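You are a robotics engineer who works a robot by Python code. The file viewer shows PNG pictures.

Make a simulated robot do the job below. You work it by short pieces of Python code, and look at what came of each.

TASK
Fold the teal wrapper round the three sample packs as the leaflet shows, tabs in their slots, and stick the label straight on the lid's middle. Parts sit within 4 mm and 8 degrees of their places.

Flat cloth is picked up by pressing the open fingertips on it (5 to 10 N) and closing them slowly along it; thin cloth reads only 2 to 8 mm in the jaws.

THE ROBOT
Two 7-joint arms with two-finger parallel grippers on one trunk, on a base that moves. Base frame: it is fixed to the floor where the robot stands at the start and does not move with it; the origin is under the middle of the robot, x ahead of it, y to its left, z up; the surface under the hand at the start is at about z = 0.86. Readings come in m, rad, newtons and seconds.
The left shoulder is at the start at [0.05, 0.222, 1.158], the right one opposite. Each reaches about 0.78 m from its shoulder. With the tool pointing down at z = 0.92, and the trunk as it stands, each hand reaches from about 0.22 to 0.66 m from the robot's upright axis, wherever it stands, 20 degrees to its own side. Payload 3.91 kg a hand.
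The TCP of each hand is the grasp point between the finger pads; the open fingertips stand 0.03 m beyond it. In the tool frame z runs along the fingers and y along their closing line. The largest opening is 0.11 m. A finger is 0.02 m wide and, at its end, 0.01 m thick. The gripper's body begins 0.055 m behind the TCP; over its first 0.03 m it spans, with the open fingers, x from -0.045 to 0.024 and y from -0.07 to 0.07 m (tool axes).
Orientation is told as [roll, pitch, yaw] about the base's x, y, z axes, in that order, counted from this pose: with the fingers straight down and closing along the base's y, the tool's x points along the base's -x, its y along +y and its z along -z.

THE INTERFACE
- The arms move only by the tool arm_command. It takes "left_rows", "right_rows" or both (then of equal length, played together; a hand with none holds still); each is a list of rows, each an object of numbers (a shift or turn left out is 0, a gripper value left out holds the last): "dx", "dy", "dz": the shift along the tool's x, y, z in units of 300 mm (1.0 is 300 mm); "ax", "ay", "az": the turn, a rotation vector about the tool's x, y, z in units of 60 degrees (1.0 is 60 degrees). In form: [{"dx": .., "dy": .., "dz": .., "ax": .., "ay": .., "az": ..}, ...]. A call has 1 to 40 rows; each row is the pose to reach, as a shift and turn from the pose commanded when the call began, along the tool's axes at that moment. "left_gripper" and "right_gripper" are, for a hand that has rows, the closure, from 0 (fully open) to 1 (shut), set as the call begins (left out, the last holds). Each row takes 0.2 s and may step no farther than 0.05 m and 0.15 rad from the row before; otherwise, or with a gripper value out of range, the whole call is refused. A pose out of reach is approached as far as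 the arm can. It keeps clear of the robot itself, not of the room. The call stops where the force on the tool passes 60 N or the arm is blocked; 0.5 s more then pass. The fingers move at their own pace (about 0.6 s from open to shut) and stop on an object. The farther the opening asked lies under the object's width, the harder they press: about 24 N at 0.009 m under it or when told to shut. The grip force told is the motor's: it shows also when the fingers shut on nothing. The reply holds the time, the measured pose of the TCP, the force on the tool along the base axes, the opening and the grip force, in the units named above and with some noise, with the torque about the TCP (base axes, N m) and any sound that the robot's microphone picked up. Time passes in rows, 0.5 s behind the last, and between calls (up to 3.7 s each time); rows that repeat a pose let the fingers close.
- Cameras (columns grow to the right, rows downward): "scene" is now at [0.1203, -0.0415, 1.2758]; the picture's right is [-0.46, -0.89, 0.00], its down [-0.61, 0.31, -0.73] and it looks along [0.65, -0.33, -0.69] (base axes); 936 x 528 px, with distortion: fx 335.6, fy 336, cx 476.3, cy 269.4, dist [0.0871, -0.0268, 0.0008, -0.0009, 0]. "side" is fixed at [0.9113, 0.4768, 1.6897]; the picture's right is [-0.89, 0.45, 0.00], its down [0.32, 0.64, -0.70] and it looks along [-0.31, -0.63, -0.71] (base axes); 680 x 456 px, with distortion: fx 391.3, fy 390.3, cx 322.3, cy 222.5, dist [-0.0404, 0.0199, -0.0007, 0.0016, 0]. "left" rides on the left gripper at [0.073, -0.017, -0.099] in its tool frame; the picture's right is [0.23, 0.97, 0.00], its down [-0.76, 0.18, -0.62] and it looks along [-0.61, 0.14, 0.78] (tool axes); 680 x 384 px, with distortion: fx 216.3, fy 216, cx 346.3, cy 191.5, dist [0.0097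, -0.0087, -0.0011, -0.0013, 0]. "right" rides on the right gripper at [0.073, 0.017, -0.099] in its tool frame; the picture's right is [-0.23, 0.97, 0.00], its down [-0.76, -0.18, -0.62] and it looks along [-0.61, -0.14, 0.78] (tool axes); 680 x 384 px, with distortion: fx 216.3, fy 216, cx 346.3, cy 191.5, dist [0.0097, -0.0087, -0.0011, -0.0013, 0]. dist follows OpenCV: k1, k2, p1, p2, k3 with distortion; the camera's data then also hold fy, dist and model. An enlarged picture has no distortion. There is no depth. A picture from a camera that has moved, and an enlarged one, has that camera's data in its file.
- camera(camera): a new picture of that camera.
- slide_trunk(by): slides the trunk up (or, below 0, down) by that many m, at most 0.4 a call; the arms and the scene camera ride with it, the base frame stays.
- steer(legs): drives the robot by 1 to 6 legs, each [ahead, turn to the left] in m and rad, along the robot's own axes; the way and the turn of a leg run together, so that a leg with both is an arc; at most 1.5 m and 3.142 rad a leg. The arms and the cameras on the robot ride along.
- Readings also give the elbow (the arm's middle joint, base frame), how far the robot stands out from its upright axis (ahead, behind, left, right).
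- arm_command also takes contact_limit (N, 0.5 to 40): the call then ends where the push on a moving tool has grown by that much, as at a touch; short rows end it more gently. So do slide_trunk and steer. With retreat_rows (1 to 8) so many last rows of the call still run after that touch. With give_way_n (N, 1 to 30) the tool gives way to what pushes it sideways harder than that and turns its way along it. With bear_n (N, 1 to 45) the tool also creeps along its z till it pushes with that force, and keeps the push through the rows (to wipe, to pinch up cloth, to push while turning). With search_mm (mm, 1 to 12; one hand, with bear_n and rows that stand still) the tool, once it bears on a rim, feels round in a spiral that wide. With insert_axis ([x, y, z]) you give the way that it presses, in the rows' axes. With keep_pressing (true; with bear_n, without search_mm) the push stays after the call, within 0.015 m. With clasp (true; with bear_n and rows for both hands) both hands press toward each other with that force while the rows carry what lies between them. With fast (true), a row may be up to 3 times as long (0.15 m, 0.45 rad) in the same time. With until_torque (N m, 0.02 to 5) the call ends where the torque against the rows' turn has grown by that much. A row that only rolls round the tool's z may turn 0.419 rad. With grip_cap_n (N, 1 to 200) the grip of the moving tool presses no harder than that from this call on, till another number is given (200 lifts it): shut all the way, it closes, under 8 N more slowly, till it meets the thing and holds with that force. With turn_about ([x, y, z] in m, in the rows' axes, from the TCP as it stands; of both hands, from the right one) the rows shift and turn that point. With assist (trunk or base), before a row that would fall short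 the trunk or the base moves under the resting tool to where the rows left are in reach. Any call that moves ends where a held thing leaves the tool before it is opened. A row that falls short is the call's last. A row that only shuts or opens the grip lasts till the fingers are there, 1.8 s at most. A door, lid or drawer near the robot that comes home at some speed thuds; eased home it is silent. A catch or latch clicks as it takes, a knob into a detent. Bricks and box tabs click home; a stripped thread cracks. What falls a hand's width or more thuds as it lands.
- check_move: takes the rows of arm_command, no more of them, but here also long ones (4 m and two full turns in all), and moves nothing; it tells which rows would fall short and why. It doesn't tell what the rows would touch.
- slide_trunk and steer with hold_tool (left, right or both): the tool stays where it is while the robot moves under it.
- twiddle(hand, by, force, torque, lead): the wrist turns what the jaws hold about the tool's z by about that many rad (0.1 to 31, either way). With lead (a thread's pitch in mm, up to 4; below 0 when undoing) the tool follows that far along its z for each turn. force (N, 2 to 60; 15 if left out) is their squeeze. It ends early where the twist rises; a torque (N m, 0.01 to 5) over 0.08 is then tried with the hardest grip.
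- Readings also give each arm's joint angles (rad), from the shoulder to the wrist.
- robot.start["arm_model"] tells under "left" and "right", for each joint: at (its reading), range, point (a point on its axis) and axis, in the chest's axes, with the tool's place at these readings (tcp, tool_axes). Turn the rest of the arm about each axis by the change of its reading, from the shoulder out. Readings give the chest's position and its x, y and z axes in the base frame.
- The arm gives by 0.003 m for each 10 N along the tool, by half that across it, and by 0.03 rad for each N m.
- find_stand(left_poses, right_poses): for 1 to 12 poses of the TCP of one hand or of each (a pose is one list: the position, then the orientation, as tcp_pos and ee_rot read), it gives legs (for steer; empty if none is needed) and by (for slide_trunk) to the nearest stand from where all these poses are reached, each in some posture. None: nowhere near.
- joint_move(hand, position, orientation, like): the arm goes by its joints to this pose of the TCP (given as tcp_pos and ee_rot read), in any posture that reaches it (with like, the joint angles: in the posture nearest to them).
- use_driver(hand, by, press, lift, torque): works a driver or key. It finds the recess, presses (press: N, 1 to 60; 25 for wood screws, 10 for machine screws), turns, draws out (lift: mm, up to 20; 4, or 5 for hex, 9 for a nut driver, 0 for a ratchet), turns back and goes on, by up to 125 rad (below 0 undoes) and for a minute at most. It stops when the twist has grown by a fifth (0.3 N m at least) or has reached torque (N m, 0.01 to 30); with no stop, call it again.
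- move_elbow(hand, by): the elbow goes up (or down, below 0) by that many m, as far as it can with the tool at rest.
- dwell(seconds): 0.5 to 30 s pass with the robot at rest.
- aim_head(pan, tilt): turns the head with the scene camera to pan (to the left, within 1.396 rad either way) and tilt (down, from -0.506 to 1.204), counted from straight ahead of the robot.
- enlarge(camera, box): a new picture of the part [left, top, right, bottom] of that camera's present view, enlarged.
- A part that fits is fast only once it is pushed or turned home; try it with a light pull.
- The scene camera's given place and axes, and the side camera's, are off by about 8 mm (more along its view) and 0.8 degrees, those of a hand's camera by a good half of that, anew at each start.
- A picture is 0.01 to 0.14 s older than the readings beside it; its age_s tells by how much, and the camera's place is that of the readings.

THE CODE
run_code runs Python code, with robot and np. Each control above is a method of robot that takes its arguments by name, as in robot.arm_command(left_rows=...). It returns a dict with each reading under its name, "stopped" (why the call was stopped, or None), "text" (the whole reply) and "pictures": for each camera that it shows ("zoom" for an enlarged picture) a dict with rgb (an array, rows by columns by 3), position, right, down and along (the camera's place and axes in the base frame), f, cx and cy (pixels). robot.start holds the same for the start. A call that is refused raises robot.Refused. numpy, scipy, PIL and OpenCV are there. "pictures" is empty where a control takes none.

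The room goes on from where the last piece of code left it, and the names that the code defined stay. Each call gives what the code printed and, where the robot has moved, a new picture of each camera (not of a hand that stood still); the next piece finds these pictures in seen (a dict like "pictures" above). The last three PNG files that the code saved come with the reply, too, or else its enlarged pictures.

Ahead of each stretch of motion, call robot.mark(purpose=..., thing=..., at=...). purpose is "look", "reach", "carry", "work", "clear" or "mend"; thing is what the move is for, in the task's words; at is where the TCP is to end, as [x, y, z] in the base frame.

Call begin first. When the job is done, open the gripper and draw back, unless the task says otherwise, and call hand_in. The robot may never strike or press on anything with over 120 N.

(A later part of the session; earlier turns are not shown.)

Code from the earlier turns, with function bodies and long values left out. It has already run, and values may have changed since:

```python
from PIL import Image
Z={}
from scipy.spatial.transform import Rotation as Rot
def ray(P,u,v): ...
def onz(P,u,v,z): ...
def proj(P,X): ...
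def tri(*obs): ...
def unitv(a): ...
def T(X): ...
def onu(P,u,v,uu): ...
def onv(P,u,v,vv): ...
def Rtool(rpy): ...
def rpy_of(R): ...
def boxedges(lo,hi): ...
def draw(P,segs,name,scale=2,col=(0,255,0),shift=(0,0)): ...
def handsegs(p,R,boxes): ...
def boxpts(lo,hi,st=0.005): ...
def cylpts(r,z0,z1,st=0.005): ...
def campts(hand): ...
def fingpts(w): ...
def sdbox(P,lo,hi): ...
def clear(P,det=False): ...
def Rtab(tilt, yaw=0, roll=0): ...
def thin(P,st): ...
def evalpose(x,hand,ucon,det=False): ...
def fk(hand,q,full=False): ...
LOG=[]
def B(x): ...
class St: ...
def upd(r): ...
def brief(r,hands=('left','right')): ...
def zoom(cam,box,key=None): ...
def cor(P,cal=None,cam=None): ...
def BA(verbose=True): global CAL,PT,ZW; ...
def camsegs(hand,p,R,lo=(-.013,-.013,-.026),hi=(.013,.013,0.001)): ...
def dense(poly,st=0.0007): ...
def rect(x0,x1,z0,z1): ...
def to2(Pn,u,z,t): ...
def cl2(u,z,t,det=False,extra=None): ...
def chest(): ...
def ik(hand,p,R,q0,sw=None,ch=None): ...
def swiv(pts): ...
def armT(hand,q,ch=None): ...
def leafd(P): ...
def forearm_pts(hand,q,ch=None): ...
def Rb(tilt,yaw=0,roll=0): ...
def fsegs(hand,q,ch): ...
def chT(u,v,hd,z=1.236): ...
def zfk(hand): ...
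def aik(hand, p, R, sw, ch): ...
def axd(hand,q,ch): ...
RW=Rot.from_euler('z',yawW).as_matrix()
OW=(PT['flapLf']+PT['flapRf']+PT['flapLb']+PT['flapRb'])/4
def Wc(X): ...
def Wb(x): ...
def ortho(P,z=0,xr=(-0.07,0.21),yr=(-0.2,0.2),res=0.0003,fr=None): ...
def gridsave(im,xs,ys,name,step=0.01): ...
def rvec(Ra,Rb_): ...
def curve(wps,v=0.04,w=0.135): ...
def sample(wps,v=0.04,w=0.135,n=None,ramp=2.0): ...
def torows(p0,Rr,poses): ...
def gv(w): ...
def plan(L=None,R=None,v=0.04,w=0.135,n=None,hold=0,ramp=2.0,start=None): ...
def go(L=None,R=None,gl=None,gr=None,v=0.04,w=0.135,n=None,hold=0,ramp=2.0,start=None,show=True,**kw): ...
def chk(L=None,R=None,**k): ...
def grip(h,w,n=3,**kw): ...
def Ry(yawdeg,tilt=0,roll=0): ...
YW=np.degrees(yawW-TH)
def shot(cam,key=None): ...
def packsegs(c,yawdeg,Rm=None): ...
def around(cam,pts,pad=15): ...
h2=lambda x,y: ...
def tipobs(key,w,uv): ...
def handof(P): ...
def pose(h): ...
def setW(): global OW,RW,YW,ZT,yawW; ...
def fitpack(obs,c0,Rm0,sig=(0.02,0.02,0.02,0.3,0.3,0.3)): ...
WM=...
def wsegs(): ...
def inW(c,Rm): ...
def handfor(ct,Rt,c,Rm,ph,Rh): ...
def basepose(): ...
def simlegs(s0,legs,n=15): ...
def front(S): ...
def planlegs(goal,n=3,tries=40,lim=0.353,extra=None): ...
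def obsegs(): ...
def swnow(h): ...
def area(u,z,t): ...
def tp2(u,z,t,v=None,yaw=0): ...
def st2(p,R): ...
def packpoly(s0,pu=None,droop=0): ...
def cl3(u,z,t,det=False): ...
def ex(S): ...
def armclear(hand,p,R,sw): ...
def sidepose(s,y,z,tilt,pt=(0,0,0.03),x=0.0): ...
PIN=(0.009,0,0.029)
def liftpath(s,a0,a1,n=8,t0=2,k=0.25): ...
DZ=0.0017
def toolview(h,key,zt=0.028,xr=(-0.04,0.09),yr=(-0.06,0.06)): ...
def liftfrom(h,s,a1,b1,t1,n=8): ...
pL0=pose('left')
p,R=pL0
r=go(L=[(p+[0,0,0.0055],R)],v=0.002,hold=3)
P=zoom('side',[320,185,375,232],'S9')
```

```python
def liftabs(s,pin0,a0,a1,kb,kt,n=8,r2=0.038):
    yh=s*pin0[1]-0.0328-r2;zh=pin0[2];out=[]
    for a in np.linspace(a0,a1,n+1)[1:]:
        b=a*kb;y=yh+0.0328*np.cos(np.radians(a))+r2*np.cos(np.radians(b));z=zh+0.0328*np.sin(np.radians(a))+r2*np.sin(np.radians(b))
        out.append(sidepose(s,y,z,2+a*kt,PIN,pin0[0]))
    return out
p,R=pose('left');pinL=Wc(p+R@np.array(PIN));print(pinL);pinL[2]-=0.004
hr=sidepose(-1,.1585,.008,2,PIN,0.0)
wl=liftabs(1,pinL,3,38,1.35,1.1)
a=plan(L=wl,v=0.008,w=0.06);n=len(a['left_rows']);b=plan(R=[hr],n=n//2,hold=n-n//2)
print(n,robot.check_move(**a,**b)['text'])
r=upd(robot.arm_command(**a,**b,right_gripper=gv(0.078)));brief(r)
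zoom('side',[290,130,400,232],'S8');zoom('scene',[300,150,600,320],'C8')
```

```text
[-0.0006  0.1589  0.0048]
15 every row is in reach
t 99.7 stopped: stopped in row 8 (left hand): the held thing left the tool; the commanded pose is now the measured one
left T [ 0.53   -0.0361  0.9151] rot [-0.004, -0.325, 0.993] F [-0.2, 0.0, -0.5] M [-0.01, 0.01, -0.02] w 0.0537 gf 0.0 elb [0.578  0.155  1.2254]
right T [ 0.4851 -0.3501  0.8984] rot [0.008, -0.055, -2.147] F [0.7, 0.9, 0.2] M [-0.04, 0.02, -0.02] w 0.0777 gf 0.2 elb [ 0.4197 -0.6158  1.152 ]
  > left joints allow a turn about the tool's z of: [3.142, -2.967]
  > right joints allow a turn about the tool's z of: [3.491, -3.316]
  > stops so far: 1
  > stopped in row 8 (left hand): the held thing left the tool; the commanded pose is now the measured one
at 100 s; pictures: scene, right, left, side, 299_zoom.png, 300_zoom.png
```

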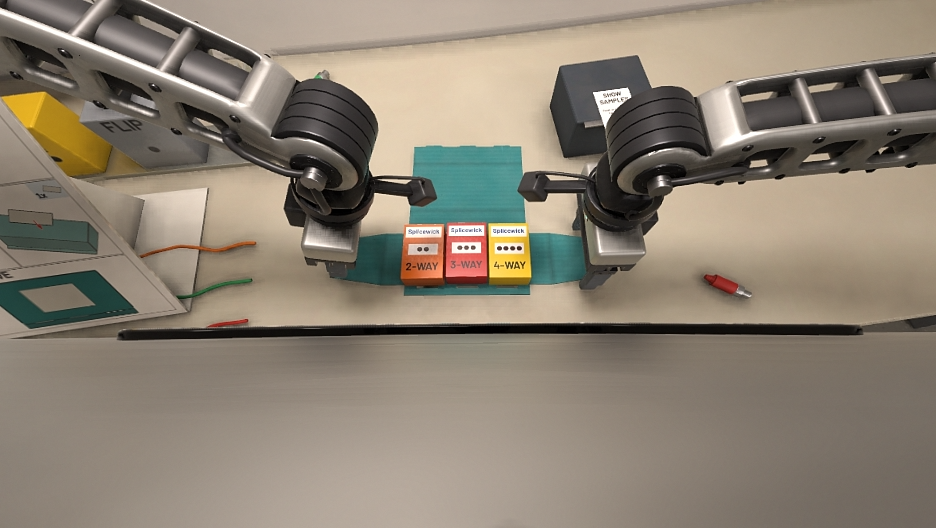

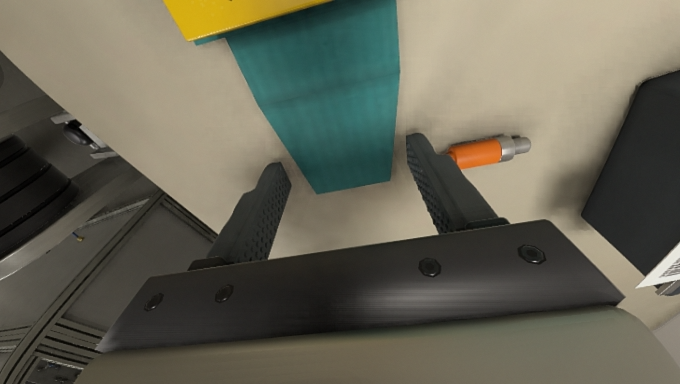

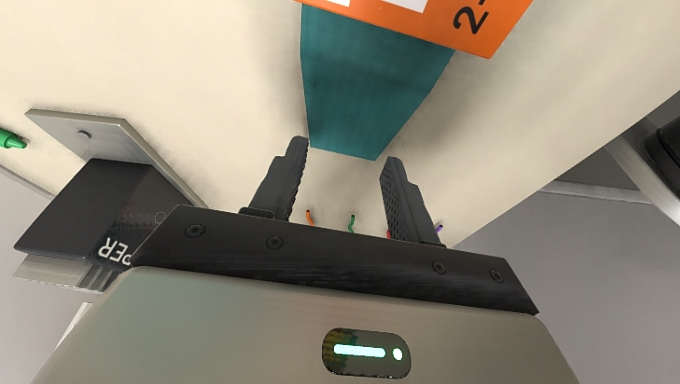

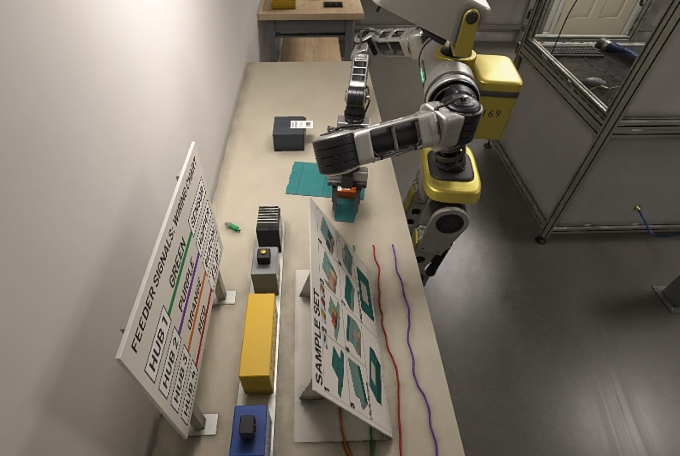

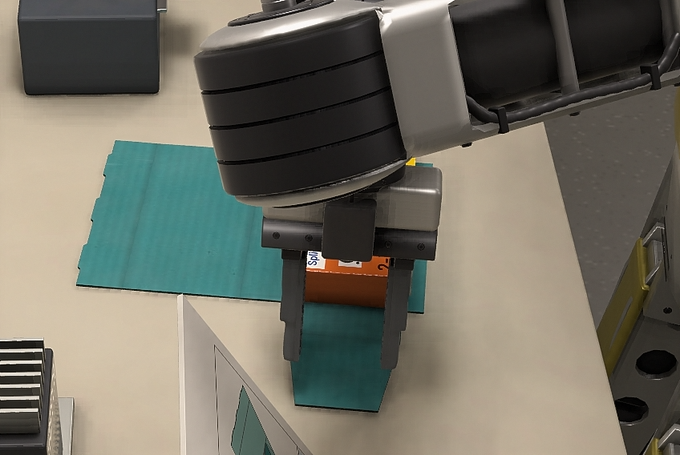

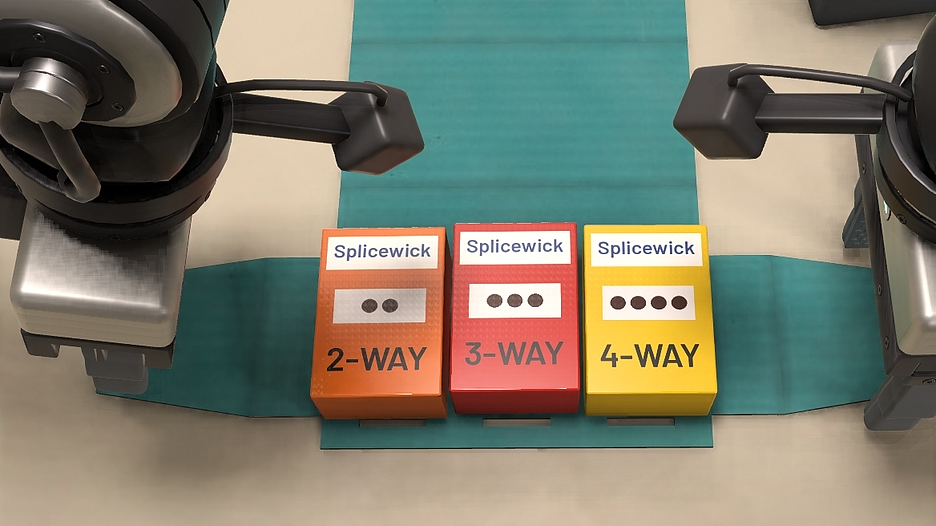

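```python
OW0,RW0,YW0=OW.copy(),RW.copy(),YW
def fitW(obs,z=0.0,setit=False):
    global OW,RW,YW
    A=[];Bm=[]
    for k,o in obs.items():
        for n,uv in o.items(): A.append(WM[n] if isinstance(n,str) else n);Bm.append(RW0.T@(onz(cor(Z[k]),*uv,ZW+z)-OW0))
    A=np.array(A);Bm=np.array(Bm)[:,:2];a=A-A.mean(0);b=Bm-Bm.mean(0)
    th=np.arctan2((a[:,0]*b[:,1]-a[:,1]*b[:,0]).sum(),(a*b).sum());Rz=Rot.from_euler('z',th).as_matrix();t=Bm.mean(0)-Rz[:2,:2]@A.mean(0)
    print('shift mm',t*1e3,'deg',np.degrees(th),'res',((A@Rz[:2,:2].T+t-Bm)*1e3).round(1).tolist())
    if setit: OW=OW0+RW0@np.array([*t,0]);RW=RW0@Rz;YW=YW0+np.degrees(th)
P=zoom('scene',[315,135,615,305],'C9');draw(cor(P),wsegs(),'c9.png',scale=1.5)
P=zoom('side',[275,150,385,232],'S9');draw(cor(P),wsegs(),'s5.png',scale=1.5)
P=zoom('right',[180,0,480,220],'F8');draw(cor(P),wsegs(),'y1.png',scale=1)
```

```text
at 100 s; pictures: c9.png, s5.png, y1.png
```

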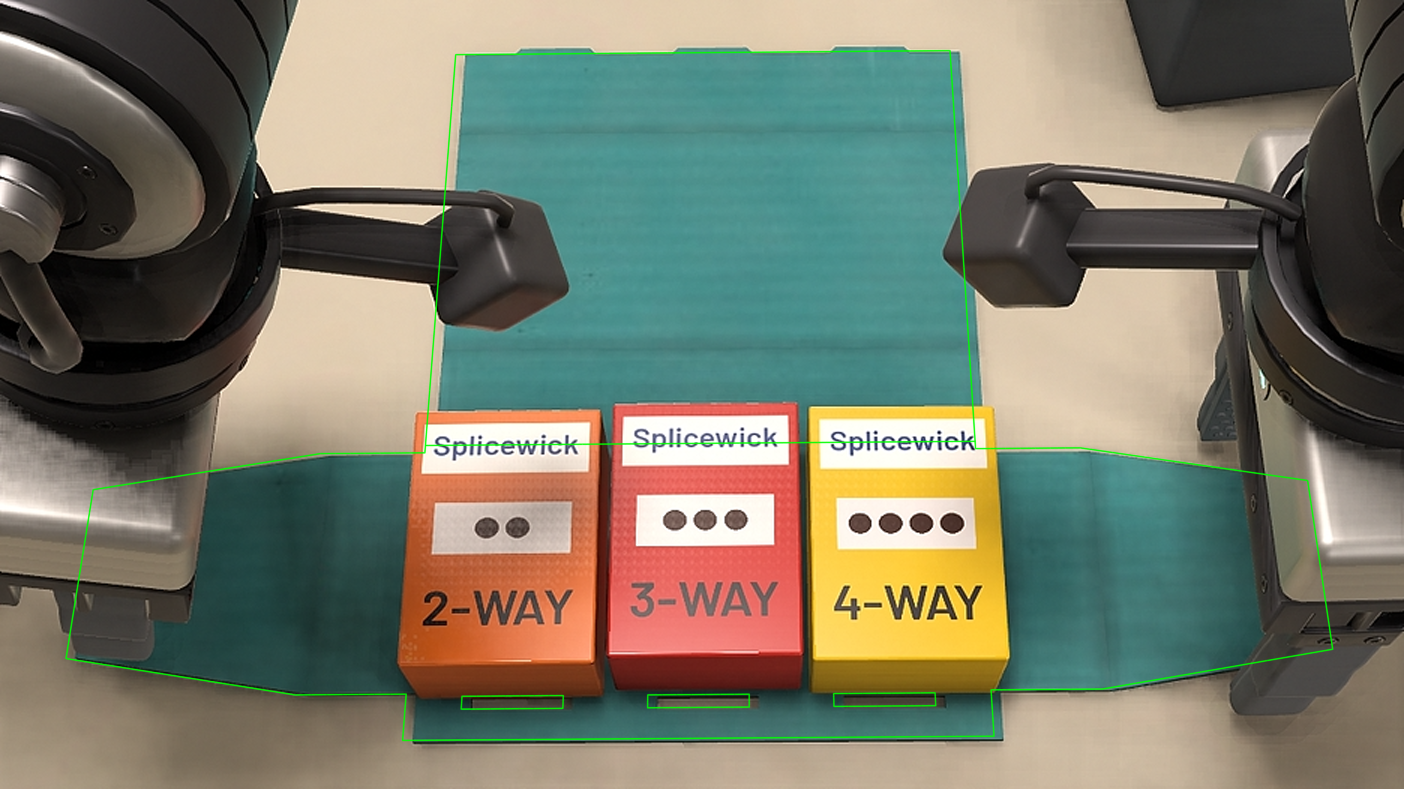

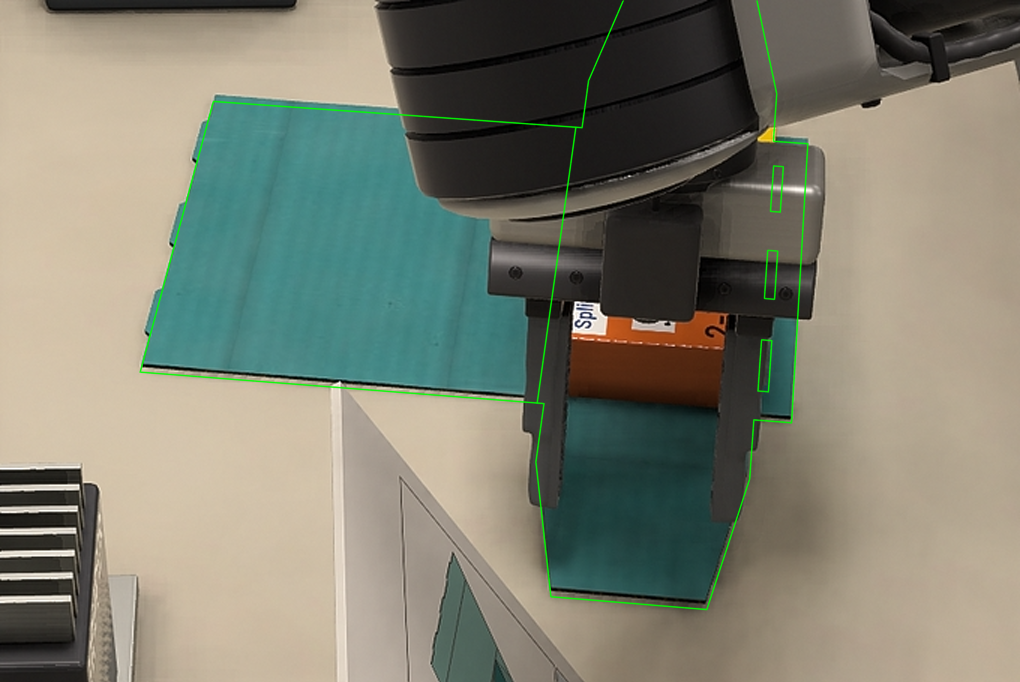

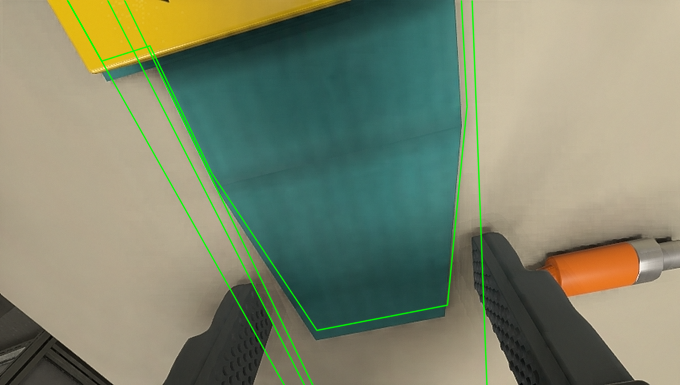

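```python
h15=lambda x,y:((x+.5)/1.5-.5,(y+.5)/1.5-.5)
fitW({'C9':dict(lidL=h15(465,54),lidR=h15(960,52),frontL=h15(413,740),frontR=h15(1002,739)),'S9':dict(lidL=h15(142,365),lidR=h15(216,95),flapLb=h15(551,588),flapLf=h15(708,600)),'F8':dict(flapRf=(315,339),flapRb=(444,317))},setit=True)
EDGE=(0.010,0,0.029)
robot.mark(purpose='mend',thing="teal wrapper's side flaps",at=list(sidepose(-1,.1905,DZ-.001,0,EDGE)[0]))
wl=[sidepose(1,.188,0.018,4,EDGE),sidepose(1,.193,DZ+0.004,1,EDGE)];wr=[sidepose(-1,.185,0.013,1,EDGE),sidepose(-1,.193,DZ+0.004,1,EDGE)]
pr,Rr=pose('right');print(Wc(pr+Rr@np.array([0,0,.03])))
r=go(L=wl,R=wr,gl=0.03,gr=0.03,v=0.012,w=0.08,grip_cap_n=200)
def tipview(h,key,zt,xr=(-0.02,0.06),yr=(-0.05,0.05)):
    P=zoom(h,[240,50,460,220],key);p,R=handof(P);o=p+R@np.array([0,0,0.03]);o[2]=zt
    im,xs,ys=ortho(P,z=0,xr=xr,yr=yr,res=0.00015,fr=(o,Rot.from_euler('z',np.arctan2(R[1,0],R[0,0])).as_matrix()));gridsave(im,xs,ys,key+'.png',0.005)
tipview('right','tv1',ZW);tipview('left','tv2',ZW)
```

```text
shift mm [-0.6871 -3.8658] deg -0.16579319107312923 res [[-0.5, -1.0], [-0.1, -0.8], [-0.4, -0.5], [0.1, -1.3], [-0.3, -0.5], [-0.3, -0.2], [-0.3, 0.2], [0.2, 0.8], [1.0, 1.1], [0.6, 2.2]]
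[-0.0002 -0.1621  0.0083]
t 101.5 stopped: None
left T [0.5385 0.0076 0.8939] rot [0.0, -0.021, 0.982] F [0.1, 0.0, -0.5] M [0.04, 0.0, -0.01] w 0.0303 gf 0.1 elb [0.508  0.2582 1.2127]
right T [ 0.4799 -0.3923  0.8942] rot [-0.002, -0.02, -2.147] F [-0.9, -0.3, 0.3] M [0.0, -0.02, -0.01] w 0.0303 gf 0.1 elb [ 0.3772 -0.6487  1.1606]
  > left joints allow a turn about the tool's z of: [2.967, -3.316]
  > right joints allow a turn about the tool's z of: [3.316, -3.142]
  > stops so far: 1
  err mm [ 1.3 -0.9 -0.6] deg [ 0.25 -0.04 -0.48] q [1.546, 0.997, -2.162, 2.278, -2.012, 1.148, -0.197]
  err mm [-0.2 -0.3  0. ] deg [-0.05  0.09  0.15] q [1.211, 0.958, -1.78, 2.281, -2.07, 1.358, -0.166]
at 102 s; pictures: scene, right, left, side, tv1.png, tv2.png
```

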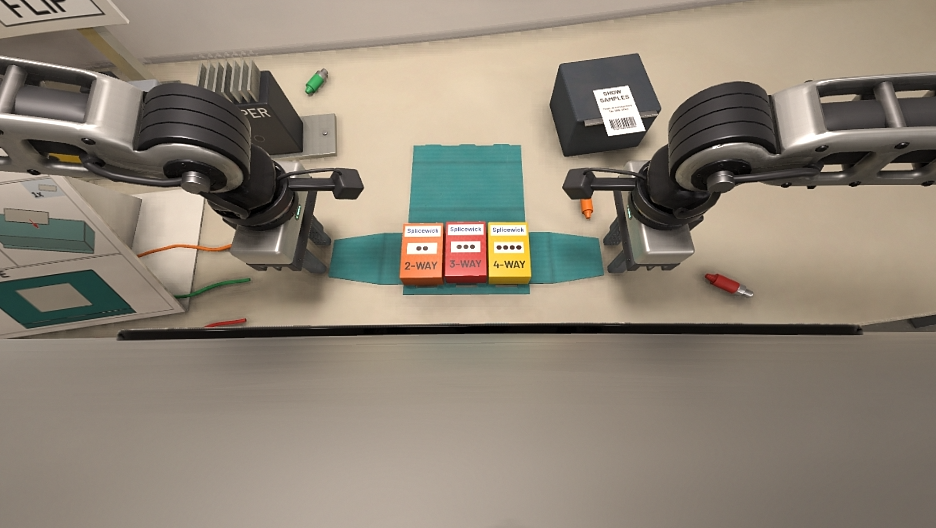

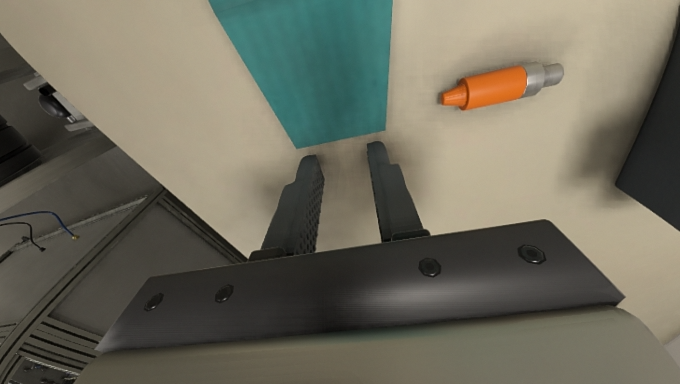

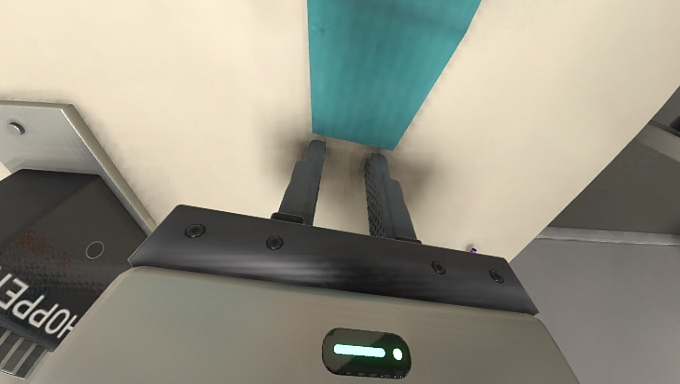

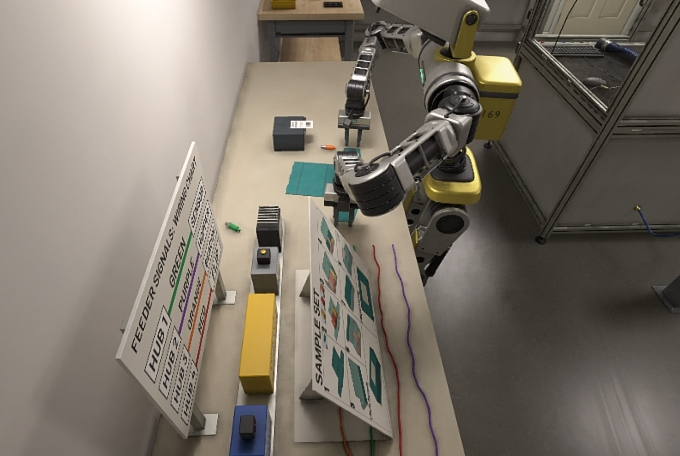

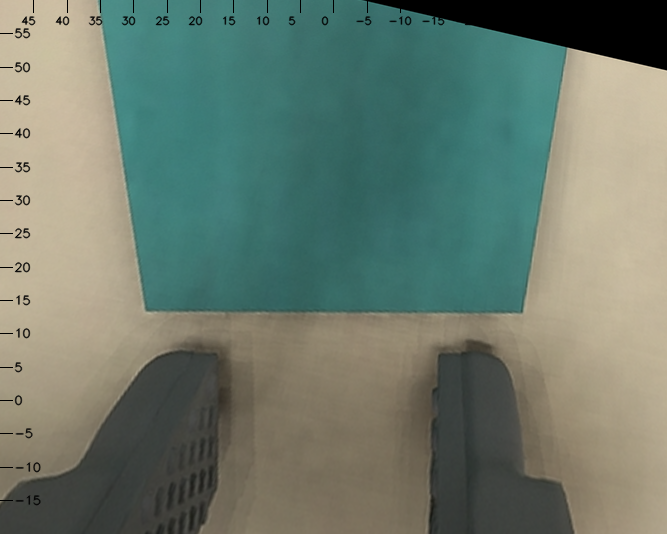

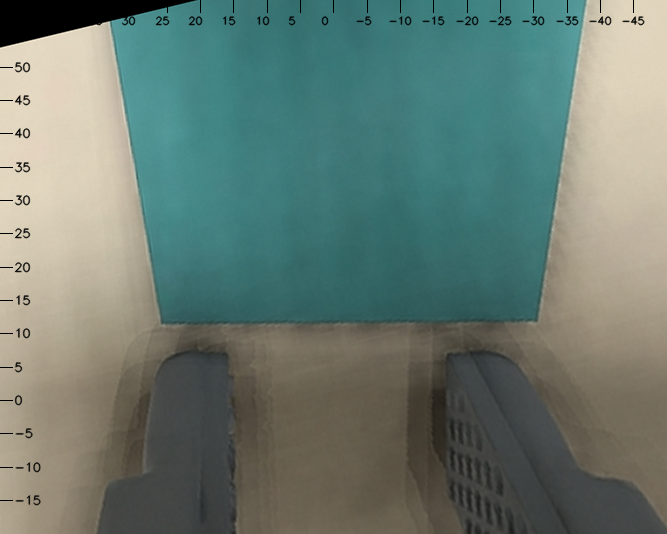

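```python
pl,Rl=pose('left');pr,Rr=pose('right')
r=go(L=[(pl+RW@np.array([-0.002,0,-0.004]),Rl)],R=[(pr+RW@np.array([0,0.0016,-0.004]),Rr)],n=2,show=False)
r=upd(robot.arm_command(left_rows=[{}]*3,right_rows=[{}]*3,bear_n=1.5));brief(r)
for h in('left','right'):
    p,R=pose(h);print(h,Wc(p+R@np.array([.01,0,.03]))*1e3,r.get(h+'_mean force'))
tipview('right','tv1',ZW);tipview('left','tv2',ZW)
```

```text
t 103.2 stopped: None
left T [0.5367 0.0086 0.8905] rot [0.0, -0.021, 0.982] F [0.3, 0.3, -0.4] M [0.02, 0.05, 0.0] w 0.0303 gf 0.2 elb [0.5081 0.2587 1.2122]
right T [ 0.4797 -0.3911  0.8916] rot [-0.002, -0.02, -2.147] F [-0.1, 0.0, 4.1] M [0.0, -0.06, -0.03] w 0.0302 gf 0.0 elb [ 0.3807 -0.648   1.1581]
  > left joints allow a turn about the tool's z of: [2.967, -3.316]
  > right joints allow a turn about the tool's z of: [3.316, -3.142]
  > stops so far: 1
left [ -2.4357 191.5281  -0.4503] [-0.1, 0.13, 0.75]
right [   0.7479 -191.6313   -1.2033] [-0.27, 0.04, 0.95]
at 103 s; pictures: scene, right, left, side, tv1.png, tv2.png
```

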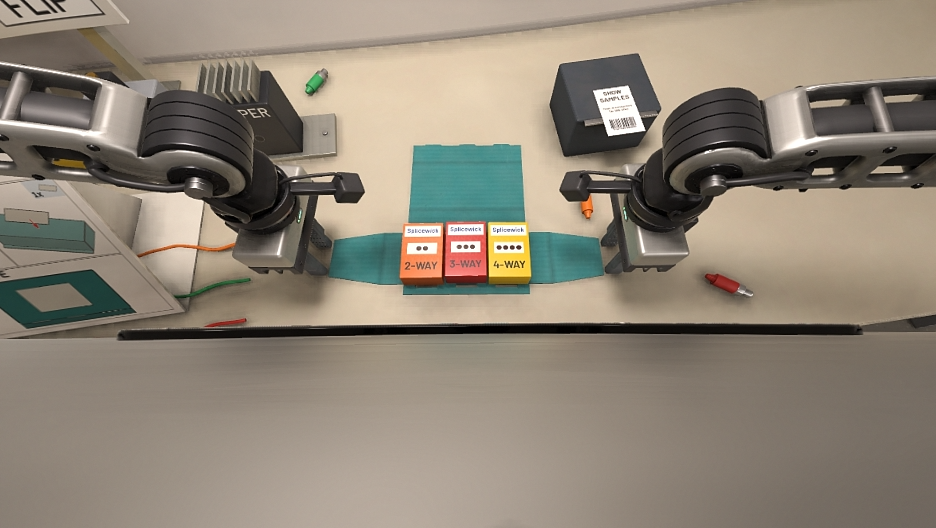

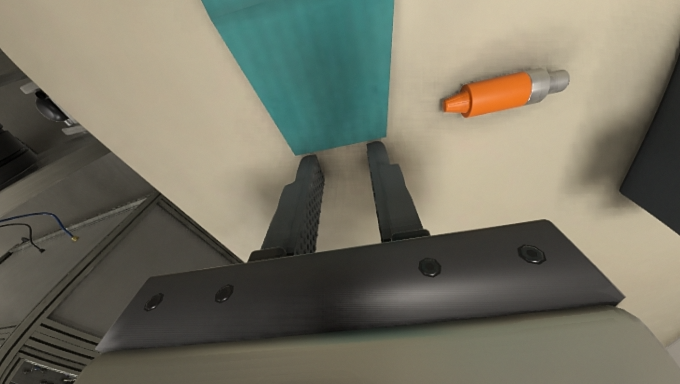

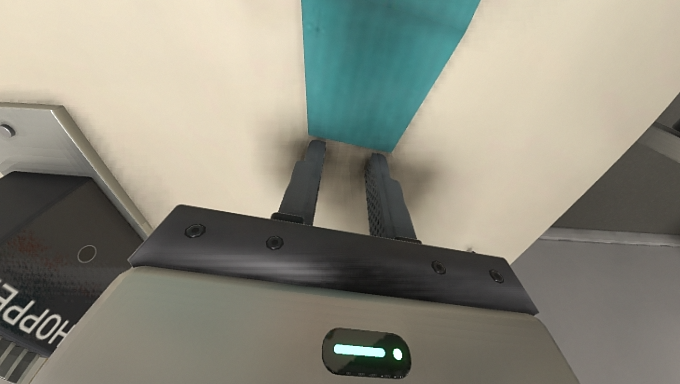

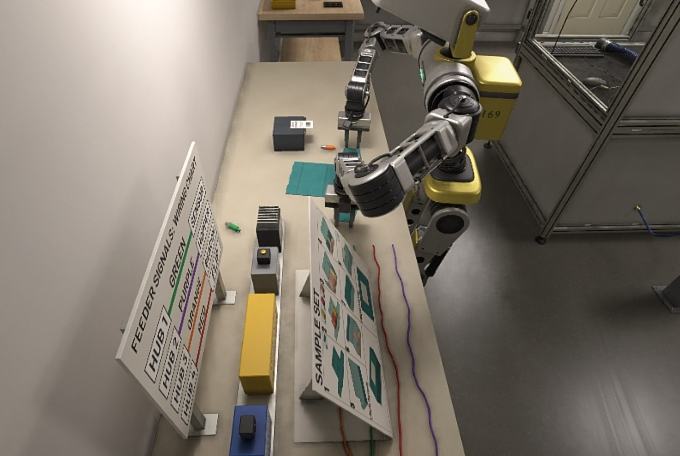

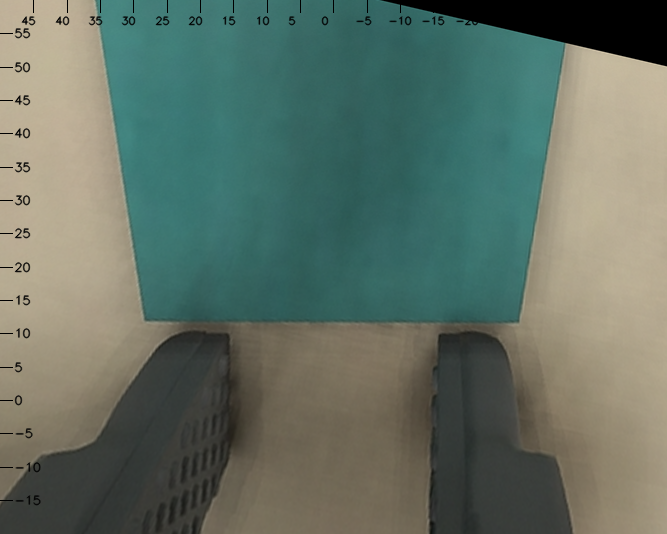

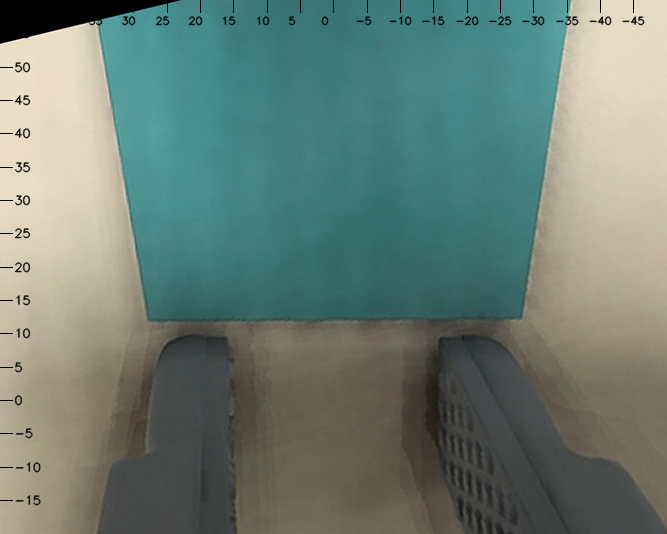

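```python
def rel(L=None,R=None,hold=0,**kw):
    # lists of (shift in W axes, extra tilt deg about the tool's y at point pt); relative to the commanded pose
    a={}
    for h,x in(('left',L),('right',R)):
        if x is None: continue
        p,Rr=pose(h);ps=[]
        for it in x:
            d=np.array(it[0],float);t=it[1] if len(it)>1 else 0;pt=np.array(it[2] if len(it)>2 else (0,0,0.03))
            Rn=Rr@Rot.from_euler('y',-np.radians(t)).as_matrix();ps.append((p+Rr@pt+RW@d-Rn@pt,Rn))
        a[h+'_rows']=torows(p,Rr,ps+[ps[-1]]*hold)
    r=upd(robot.arm_command(**a,**kw));LOG.append({k:x for k,x in r.items() if k!='pictures'});brief(r,[k[:-5] for k in a])
    for k in a:
        h=k[:-5];p,Rr=pose(h);mf=r.get(h+'_mean force');print(h,'tip W',(Wc(p+Rr@np.array([0,0,.03]))*1e3).round(1),'meanF W',None if mf is None else (RW.T@mf).round(2))
    return r
robot.mark(purpose='work',thing="teal wrapper's side flaps",at=list(sidepose(-1,.09,0.035,-30,EDGE)[0]))
r=rel(L=[((0,-0.0033*f,-0.0003),) for f in(.35,.7,1)],R=[((0,0.0026*f,0.0006),) for f in(.35,.7,1)],hold=3)
tipview('right','tv1',ZW);tipview('left','tv2',ZW)
```

```text
t 104.5 stopped: None
left T [0.5336 0.0045 0.89  ] rot [0.0, -0.023, 0.986] F [0.7, 3.1, 3.7] M [0.04, -0.04, 0.02] w 0.0303 gf 0.1 elb [0.5104 0.2558 1.2106]
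right T [ 0.4802 -0.3892  0.8901] rot [-0.002, -0.02, -2.147] F [0.7, -0.8, 0.3] M [0.0, 0.02, -0.01] w 0.0305 gf 0.1 elb [ 0.3798 -0.6455  1.1578]
  > left joints allow a turn about the tool's z of: [2.967, -3.316]
  > right joints allow a turn about the tool's z of: [3.316, -3.142]
  > stops so far: 1
left tip W [ -3.4 198.8   0.2] meanF W [-0.03  3.28  3.67]
right tip W [   2.  -198.9   -0.1] meanF W [0.17 0.12 0.28]
at 105 s; pictures: scene, side, tv1.png, tv2.png
```

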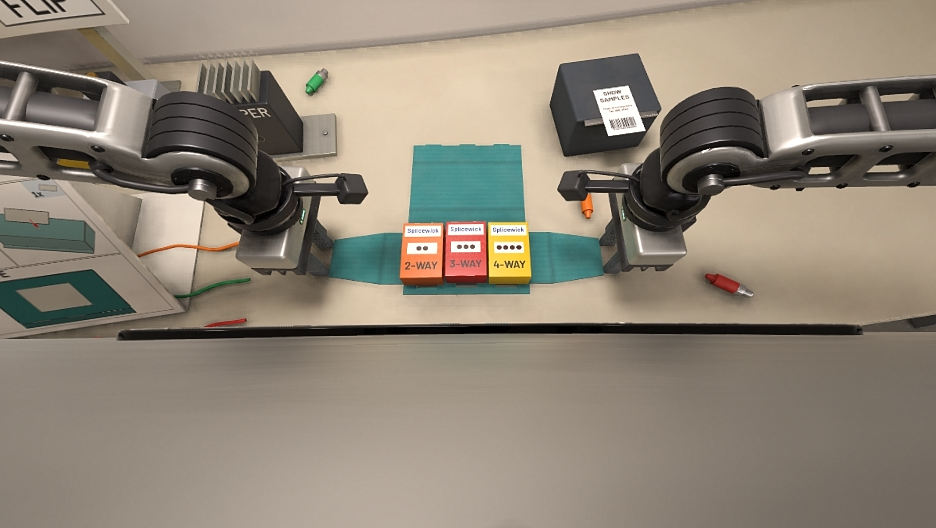

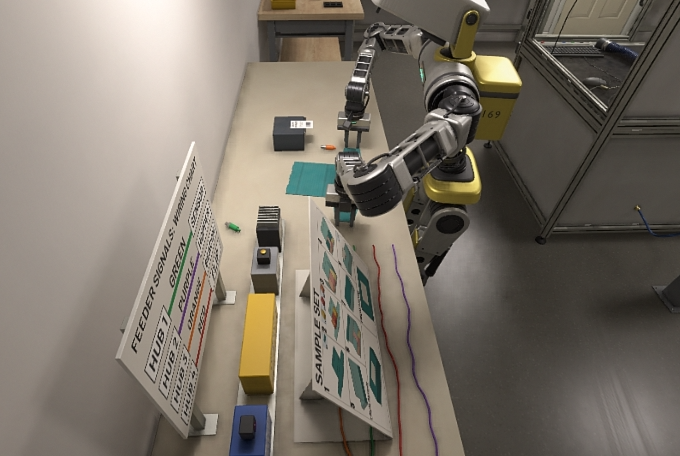

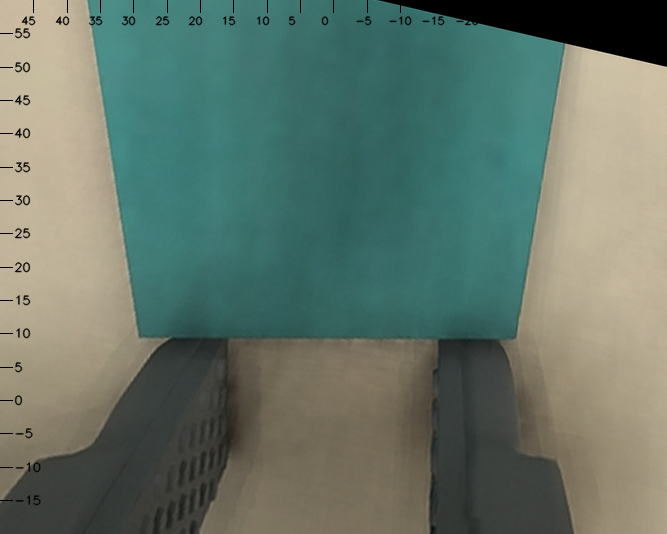

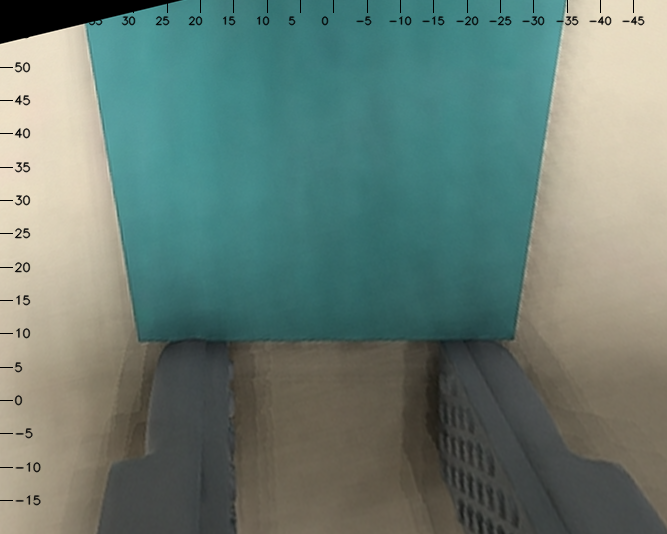

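```python
r=rel(L=[((0,-0.0006,0.0007),)],R=[((0,0.0009,-0.0002),)],hold=3)
```

```text
t 105.4 stopped: None
left T [0.5334 0.0039 0.89  ] rot [0.0, -0.023, 0.986] F [0.9, 2.3, -0.6] M [0.05, -0.01, 0.06] w 0.0303 gf 0.1 elb [0.5104 0.2558 1.2106]
right T [ 0.4798 -0.3879  0.8908] rot [-0.002, -0.021, -2.147] F [-1.0, -1.3, -0.4] M [-0.06, -0.01, 0.0] w 0.0305 gf 0.0 elb [ 0.3837 -0.6433  1.1566]
  > left joints allow a turn about the tool's z of: [2.967, -3.316]
  > right joints allow a turn about the tool's z of: [3.316, -3.142]
  > stops so far: 1
left tip W [ -3.5 198.2   0.2] meanF W [-0.42  2.25  1.29]
right tip W [   2.2 -198.9    0.4] meanF W [-0.13 -0.73 -0.04]
at 105 s; pictures: scene, side
```

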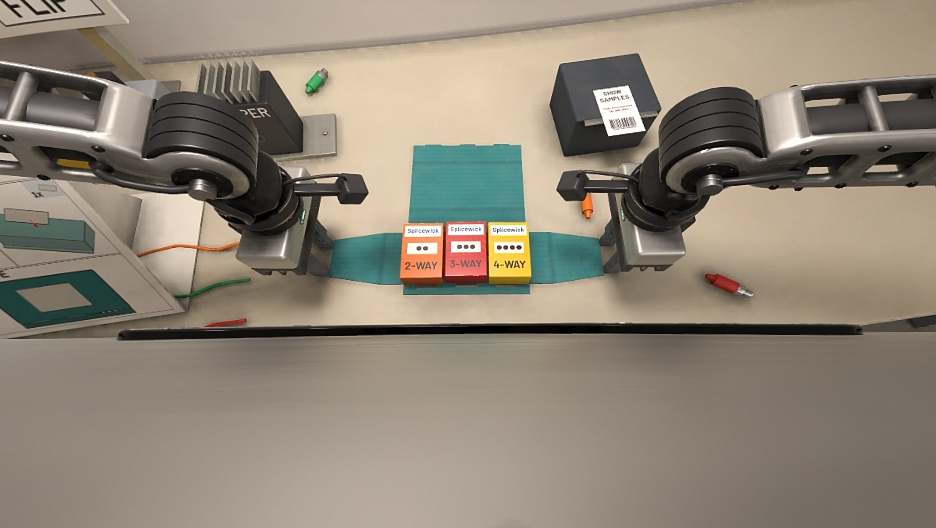

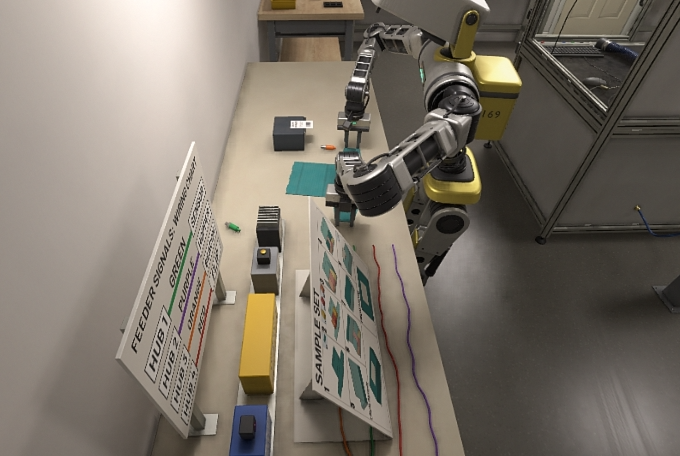

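```python
def arc2(z): return 0.07-np.sqrt(0.07**2-z*z)
zs=[0,0.0005,0.002,0.004,0.0065,0.009,0.012,0.015]
r=rel(L=[((0,-0.0008-arc2(z)*1.2,z),) for z in zs],R=[((0,0.0008+arc2(z)*1.2,z),) for z in zs],hold=3)
zoom('scene',[300,170,640,320],'C8');zoom('right',[240,20,460,200],'F8');zoom('left',[240,20,460,200],'F9')
```

```text
t 107.7 stopped: None
left T [0.5344 0.003  0.9063] rot [0.002, -0.02, 0.987] F [2.5, 3.9, 0.9] M [0.12, -0.1, 0.02] w 0.0303 gf 0.1 elb [0.5085 0.2601 1.2185]
right T [ 0.48   -0.3861  0.9054] rot [-0.002, -0.024, -2.149] F [-2.8, -2.9, 0.5] M [-0.09, 0.13, -0.03] w 0.0305 gf 0.1 elb [ 0.3851 -0.6455  1.1639]
  > left joints allow a turn about the tool's z of: [2.967, -3.316]
  > right joints allow a turn about the tool's z of: [3.316, -2.967]
  > stops so far: 1
left tip W [ -2.5 197.   15.2] meanF W [-0.32  4.58  0.64]
right tip W [   0.9 -196.1   14.9] meanF W [-0.43 -4.4   0.13]
at 108 s; pictures: scene, right, left, side, 353_zoom.png, 354_zoom.png, 356_zoom.png
```

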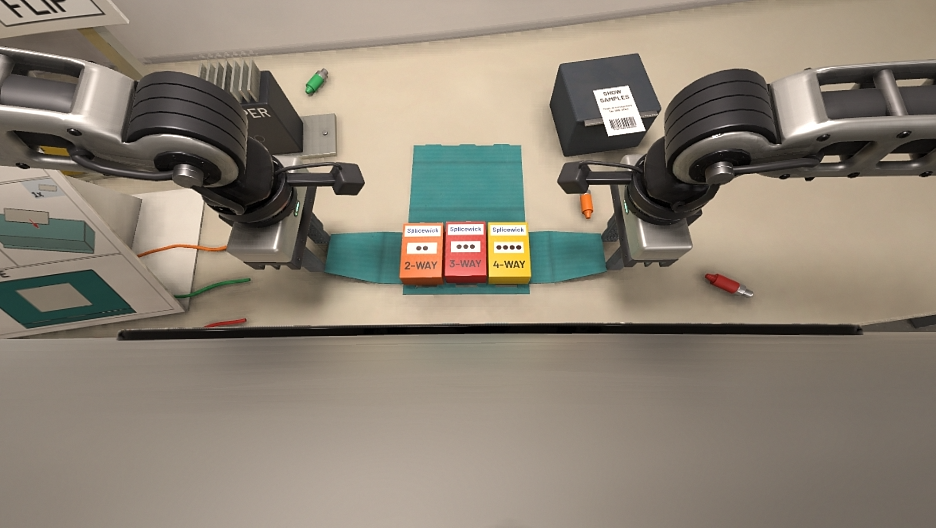

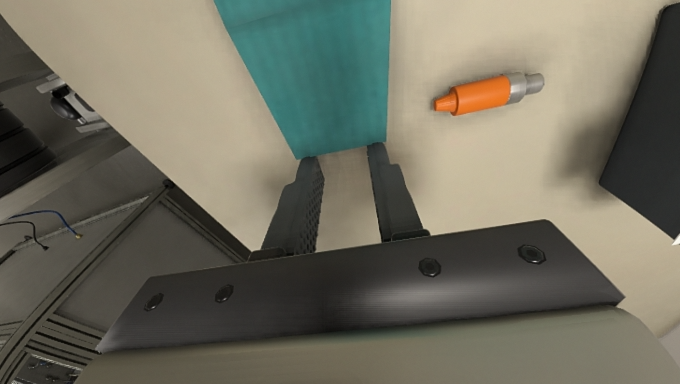

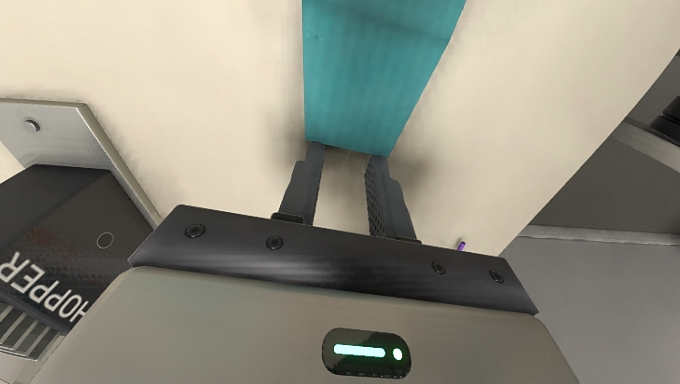

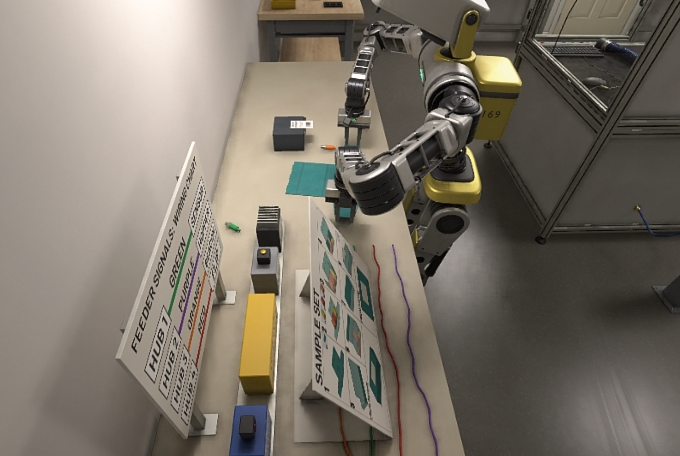

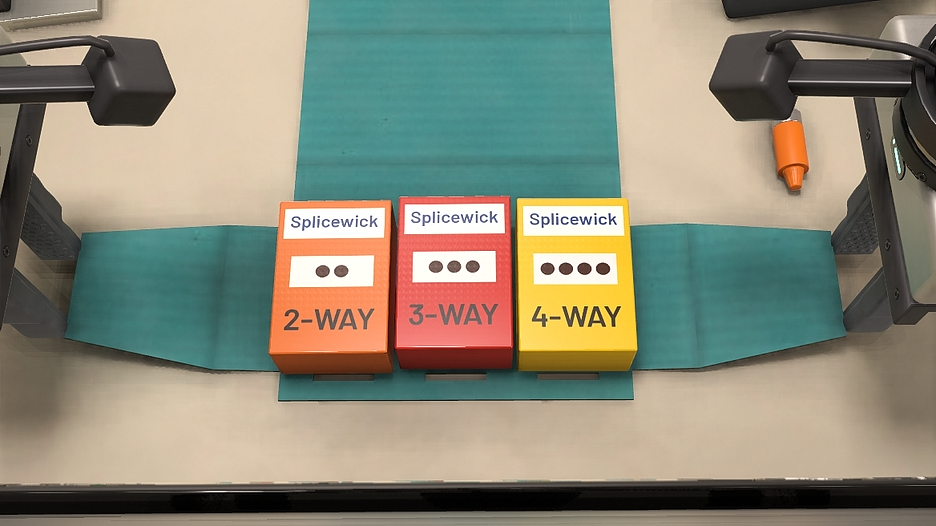

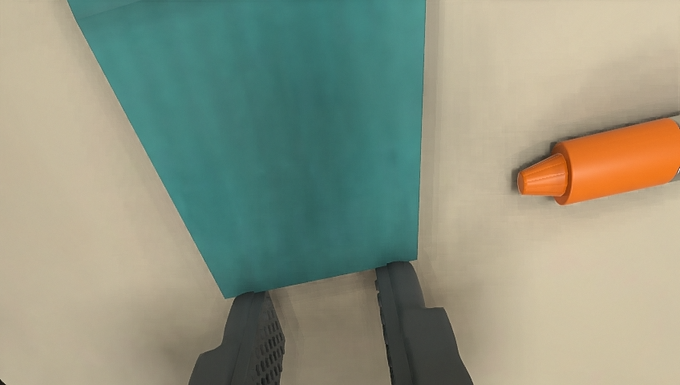

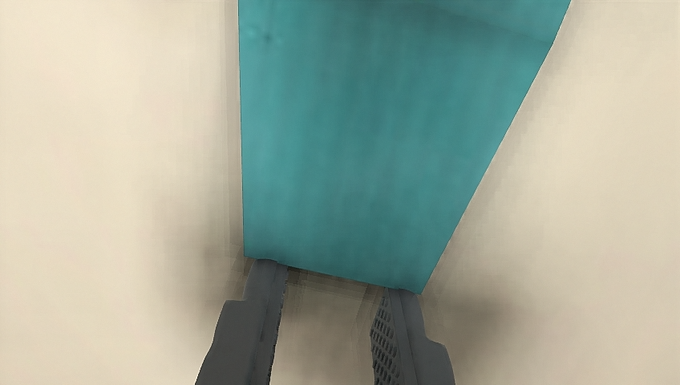

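```python
EDGE=(0.0095,0,0.0295)
def cpt(a,b,r,off=0.001):
    a,b=np.radians([a,b]);return (0.0867+0.0328*np.cos(a)+r*np.cos(b)+off*np.sin(b),DZ-0.001+0.0328*np.sin(a)+r*np.sin(b)-off*np.cos(b))
PH1=[(*cpt(0,19,.0695,0),-5),(*cpt(2,27,.069,0),-14),(*cpt(11,38,.068,0),-27),(0.152,0.046,-30),(*cpt(36,60,.022),-30)]
PH2=[(*cpt(55,77,.021),-30),(*cpt(75,96,.02),-28),(*cpt(91,111,.02),-26)]
print(np.array(PH1+PH2))
for h,s in(('left',1),('right',-1)):
    for y,z,t in PH1+PH2: print(h,armclear(h,*sidepose(s,y,z,t,EDGE),swnow(h)))
mk=lambda s,PH,pt=EDGE:[sidepose(s,y,z,t,pt) for y,z,t in PH]
chk(L=mk(1,PH1+PH2),R=mk(-1,PH1+PH2),v=0.008,w=0.07)
```

```text
[[  0.1852   0.0233  -5.    ]
 [  0.181    0.0332 -14.    ]
 [  0.1725   0.0488 -27.    ]
 [  0.152    0.046  -30.    ]
 [  0.1251   0.0385 -30.    ]
 [  0.1112   0.0478 -30.    ]
 [  0.0941   0.0524 -28.    ]
 [  0.0799   0.0525 -26.    ]]
left (array([ 1.59,  1.09, -2.14,  2.32, -1.93,  1.08, -0.28]), np.float64(0.2), array([0.488, 0.277, 1.222]), np.float64(0.12))
left (array([ 1.61,  1.21, -2.15,  2.31, -1.83,  0.95, -0.46]), np.float64(0.2), array([0.459, 0.297, 1.224]), np.float64(0.115))
left (array([ 1.6 ,  1.34, -2.14,  2.27, -1.58,  0.79, -0.77]), np.float64(0.24), array([0.424, 0.316, 1.221]), np.float64(0.098))
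left (array([ 1.53,  1.3 , -2.1 ,  2.27, -1.59,  0.72, -0.75]), np.float64(0.25), array([0.435, 0.31 , 1.216]), np.float64(0.1))
left (array([ 1.5 ,  1.19, -2.1 ,  2.27, -1.69,  0.68, -0.59]), np.float64(0.24), array([0.462, 0.295, 1.211]), np.float64(0.107))
left (array([ 1.55,  1.15, -2.13,  2.3 , -1.72,  0.67, -0.5 ]), np.float64(0.22), array([0.474, 0.287, 1.217]), np.float64(0.115))
left (array([ 1.59,  1.05, -2.14,  2.32, -1.79,  0.7 , -0.34]), np.float64(0.2), array([0.495, 0.27 , 1.222]), np.float64(0.121))
left (array([ 1.6 ,  0.97, -2.14,  2.32, -1.84,  0.72, -0.21]), np.float64(0.19), array([0.514, 0.253, 1.225]), np.float64(0.122))
right (array([ 1.19,  1.03, -1.7 ,  2.32, -2.01,  1.3 , -0.23]), np.float64(0.2), array([ 0.36 , -0.66 ,  1.164]), np.float64(0.584))
right (array([ 1.1 ,  1.15, -1.59,  2.33, -1.93,  1.16, -0.37]), np.float64(0.19), array([ 0.326, -0.673,  1.166]), np.float64(0.614))
right (array([ 0.87,  1.27, -1.35,  2.31, -1.76,  0.98, -0.61]), np.float64(0.2), array([ 0.284, -0.683,  1.164]), np.float64(0.65))
right (array([ 0.92,  1.23, -1.43,  2.3 , -1.77,  0.91, -0.58]), np.float64(0.22), array([ 0.296, -0.68 ,  1.159]), np.float64(0.639))
right (array([ 1.04,  1.13, -1.59,  2.29, -1.86,  0.87, -0.45]), np.float64(0.22), array([ 0.326, -0.671,  1.155]), np.float64(0.612))
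right (array([ 1.12,  1.08, -1.65,  2.31, -1.87,  0.87, -0.37]), np.float64(0.21), array([ 0.342, -0.666,  1.16 ]), np.float64(0.599))
right (array([ 1.22,  1.  , -1.72,  2.32, -1.91,  0.9 , -0.24]), np.float64(0.2), array([ 0.37 , -0.655,  1.165]), np.float64(0.576))
right (array([ 1.27,  0.91, -1.76,  2.31, -1.94,  0.94, -0.14]), np.float64(0.2), array([ 0.393, -0.643,  1.167]), np.float64(0.556))
every row is in reach
at 108 s; pictures: scene, side
```

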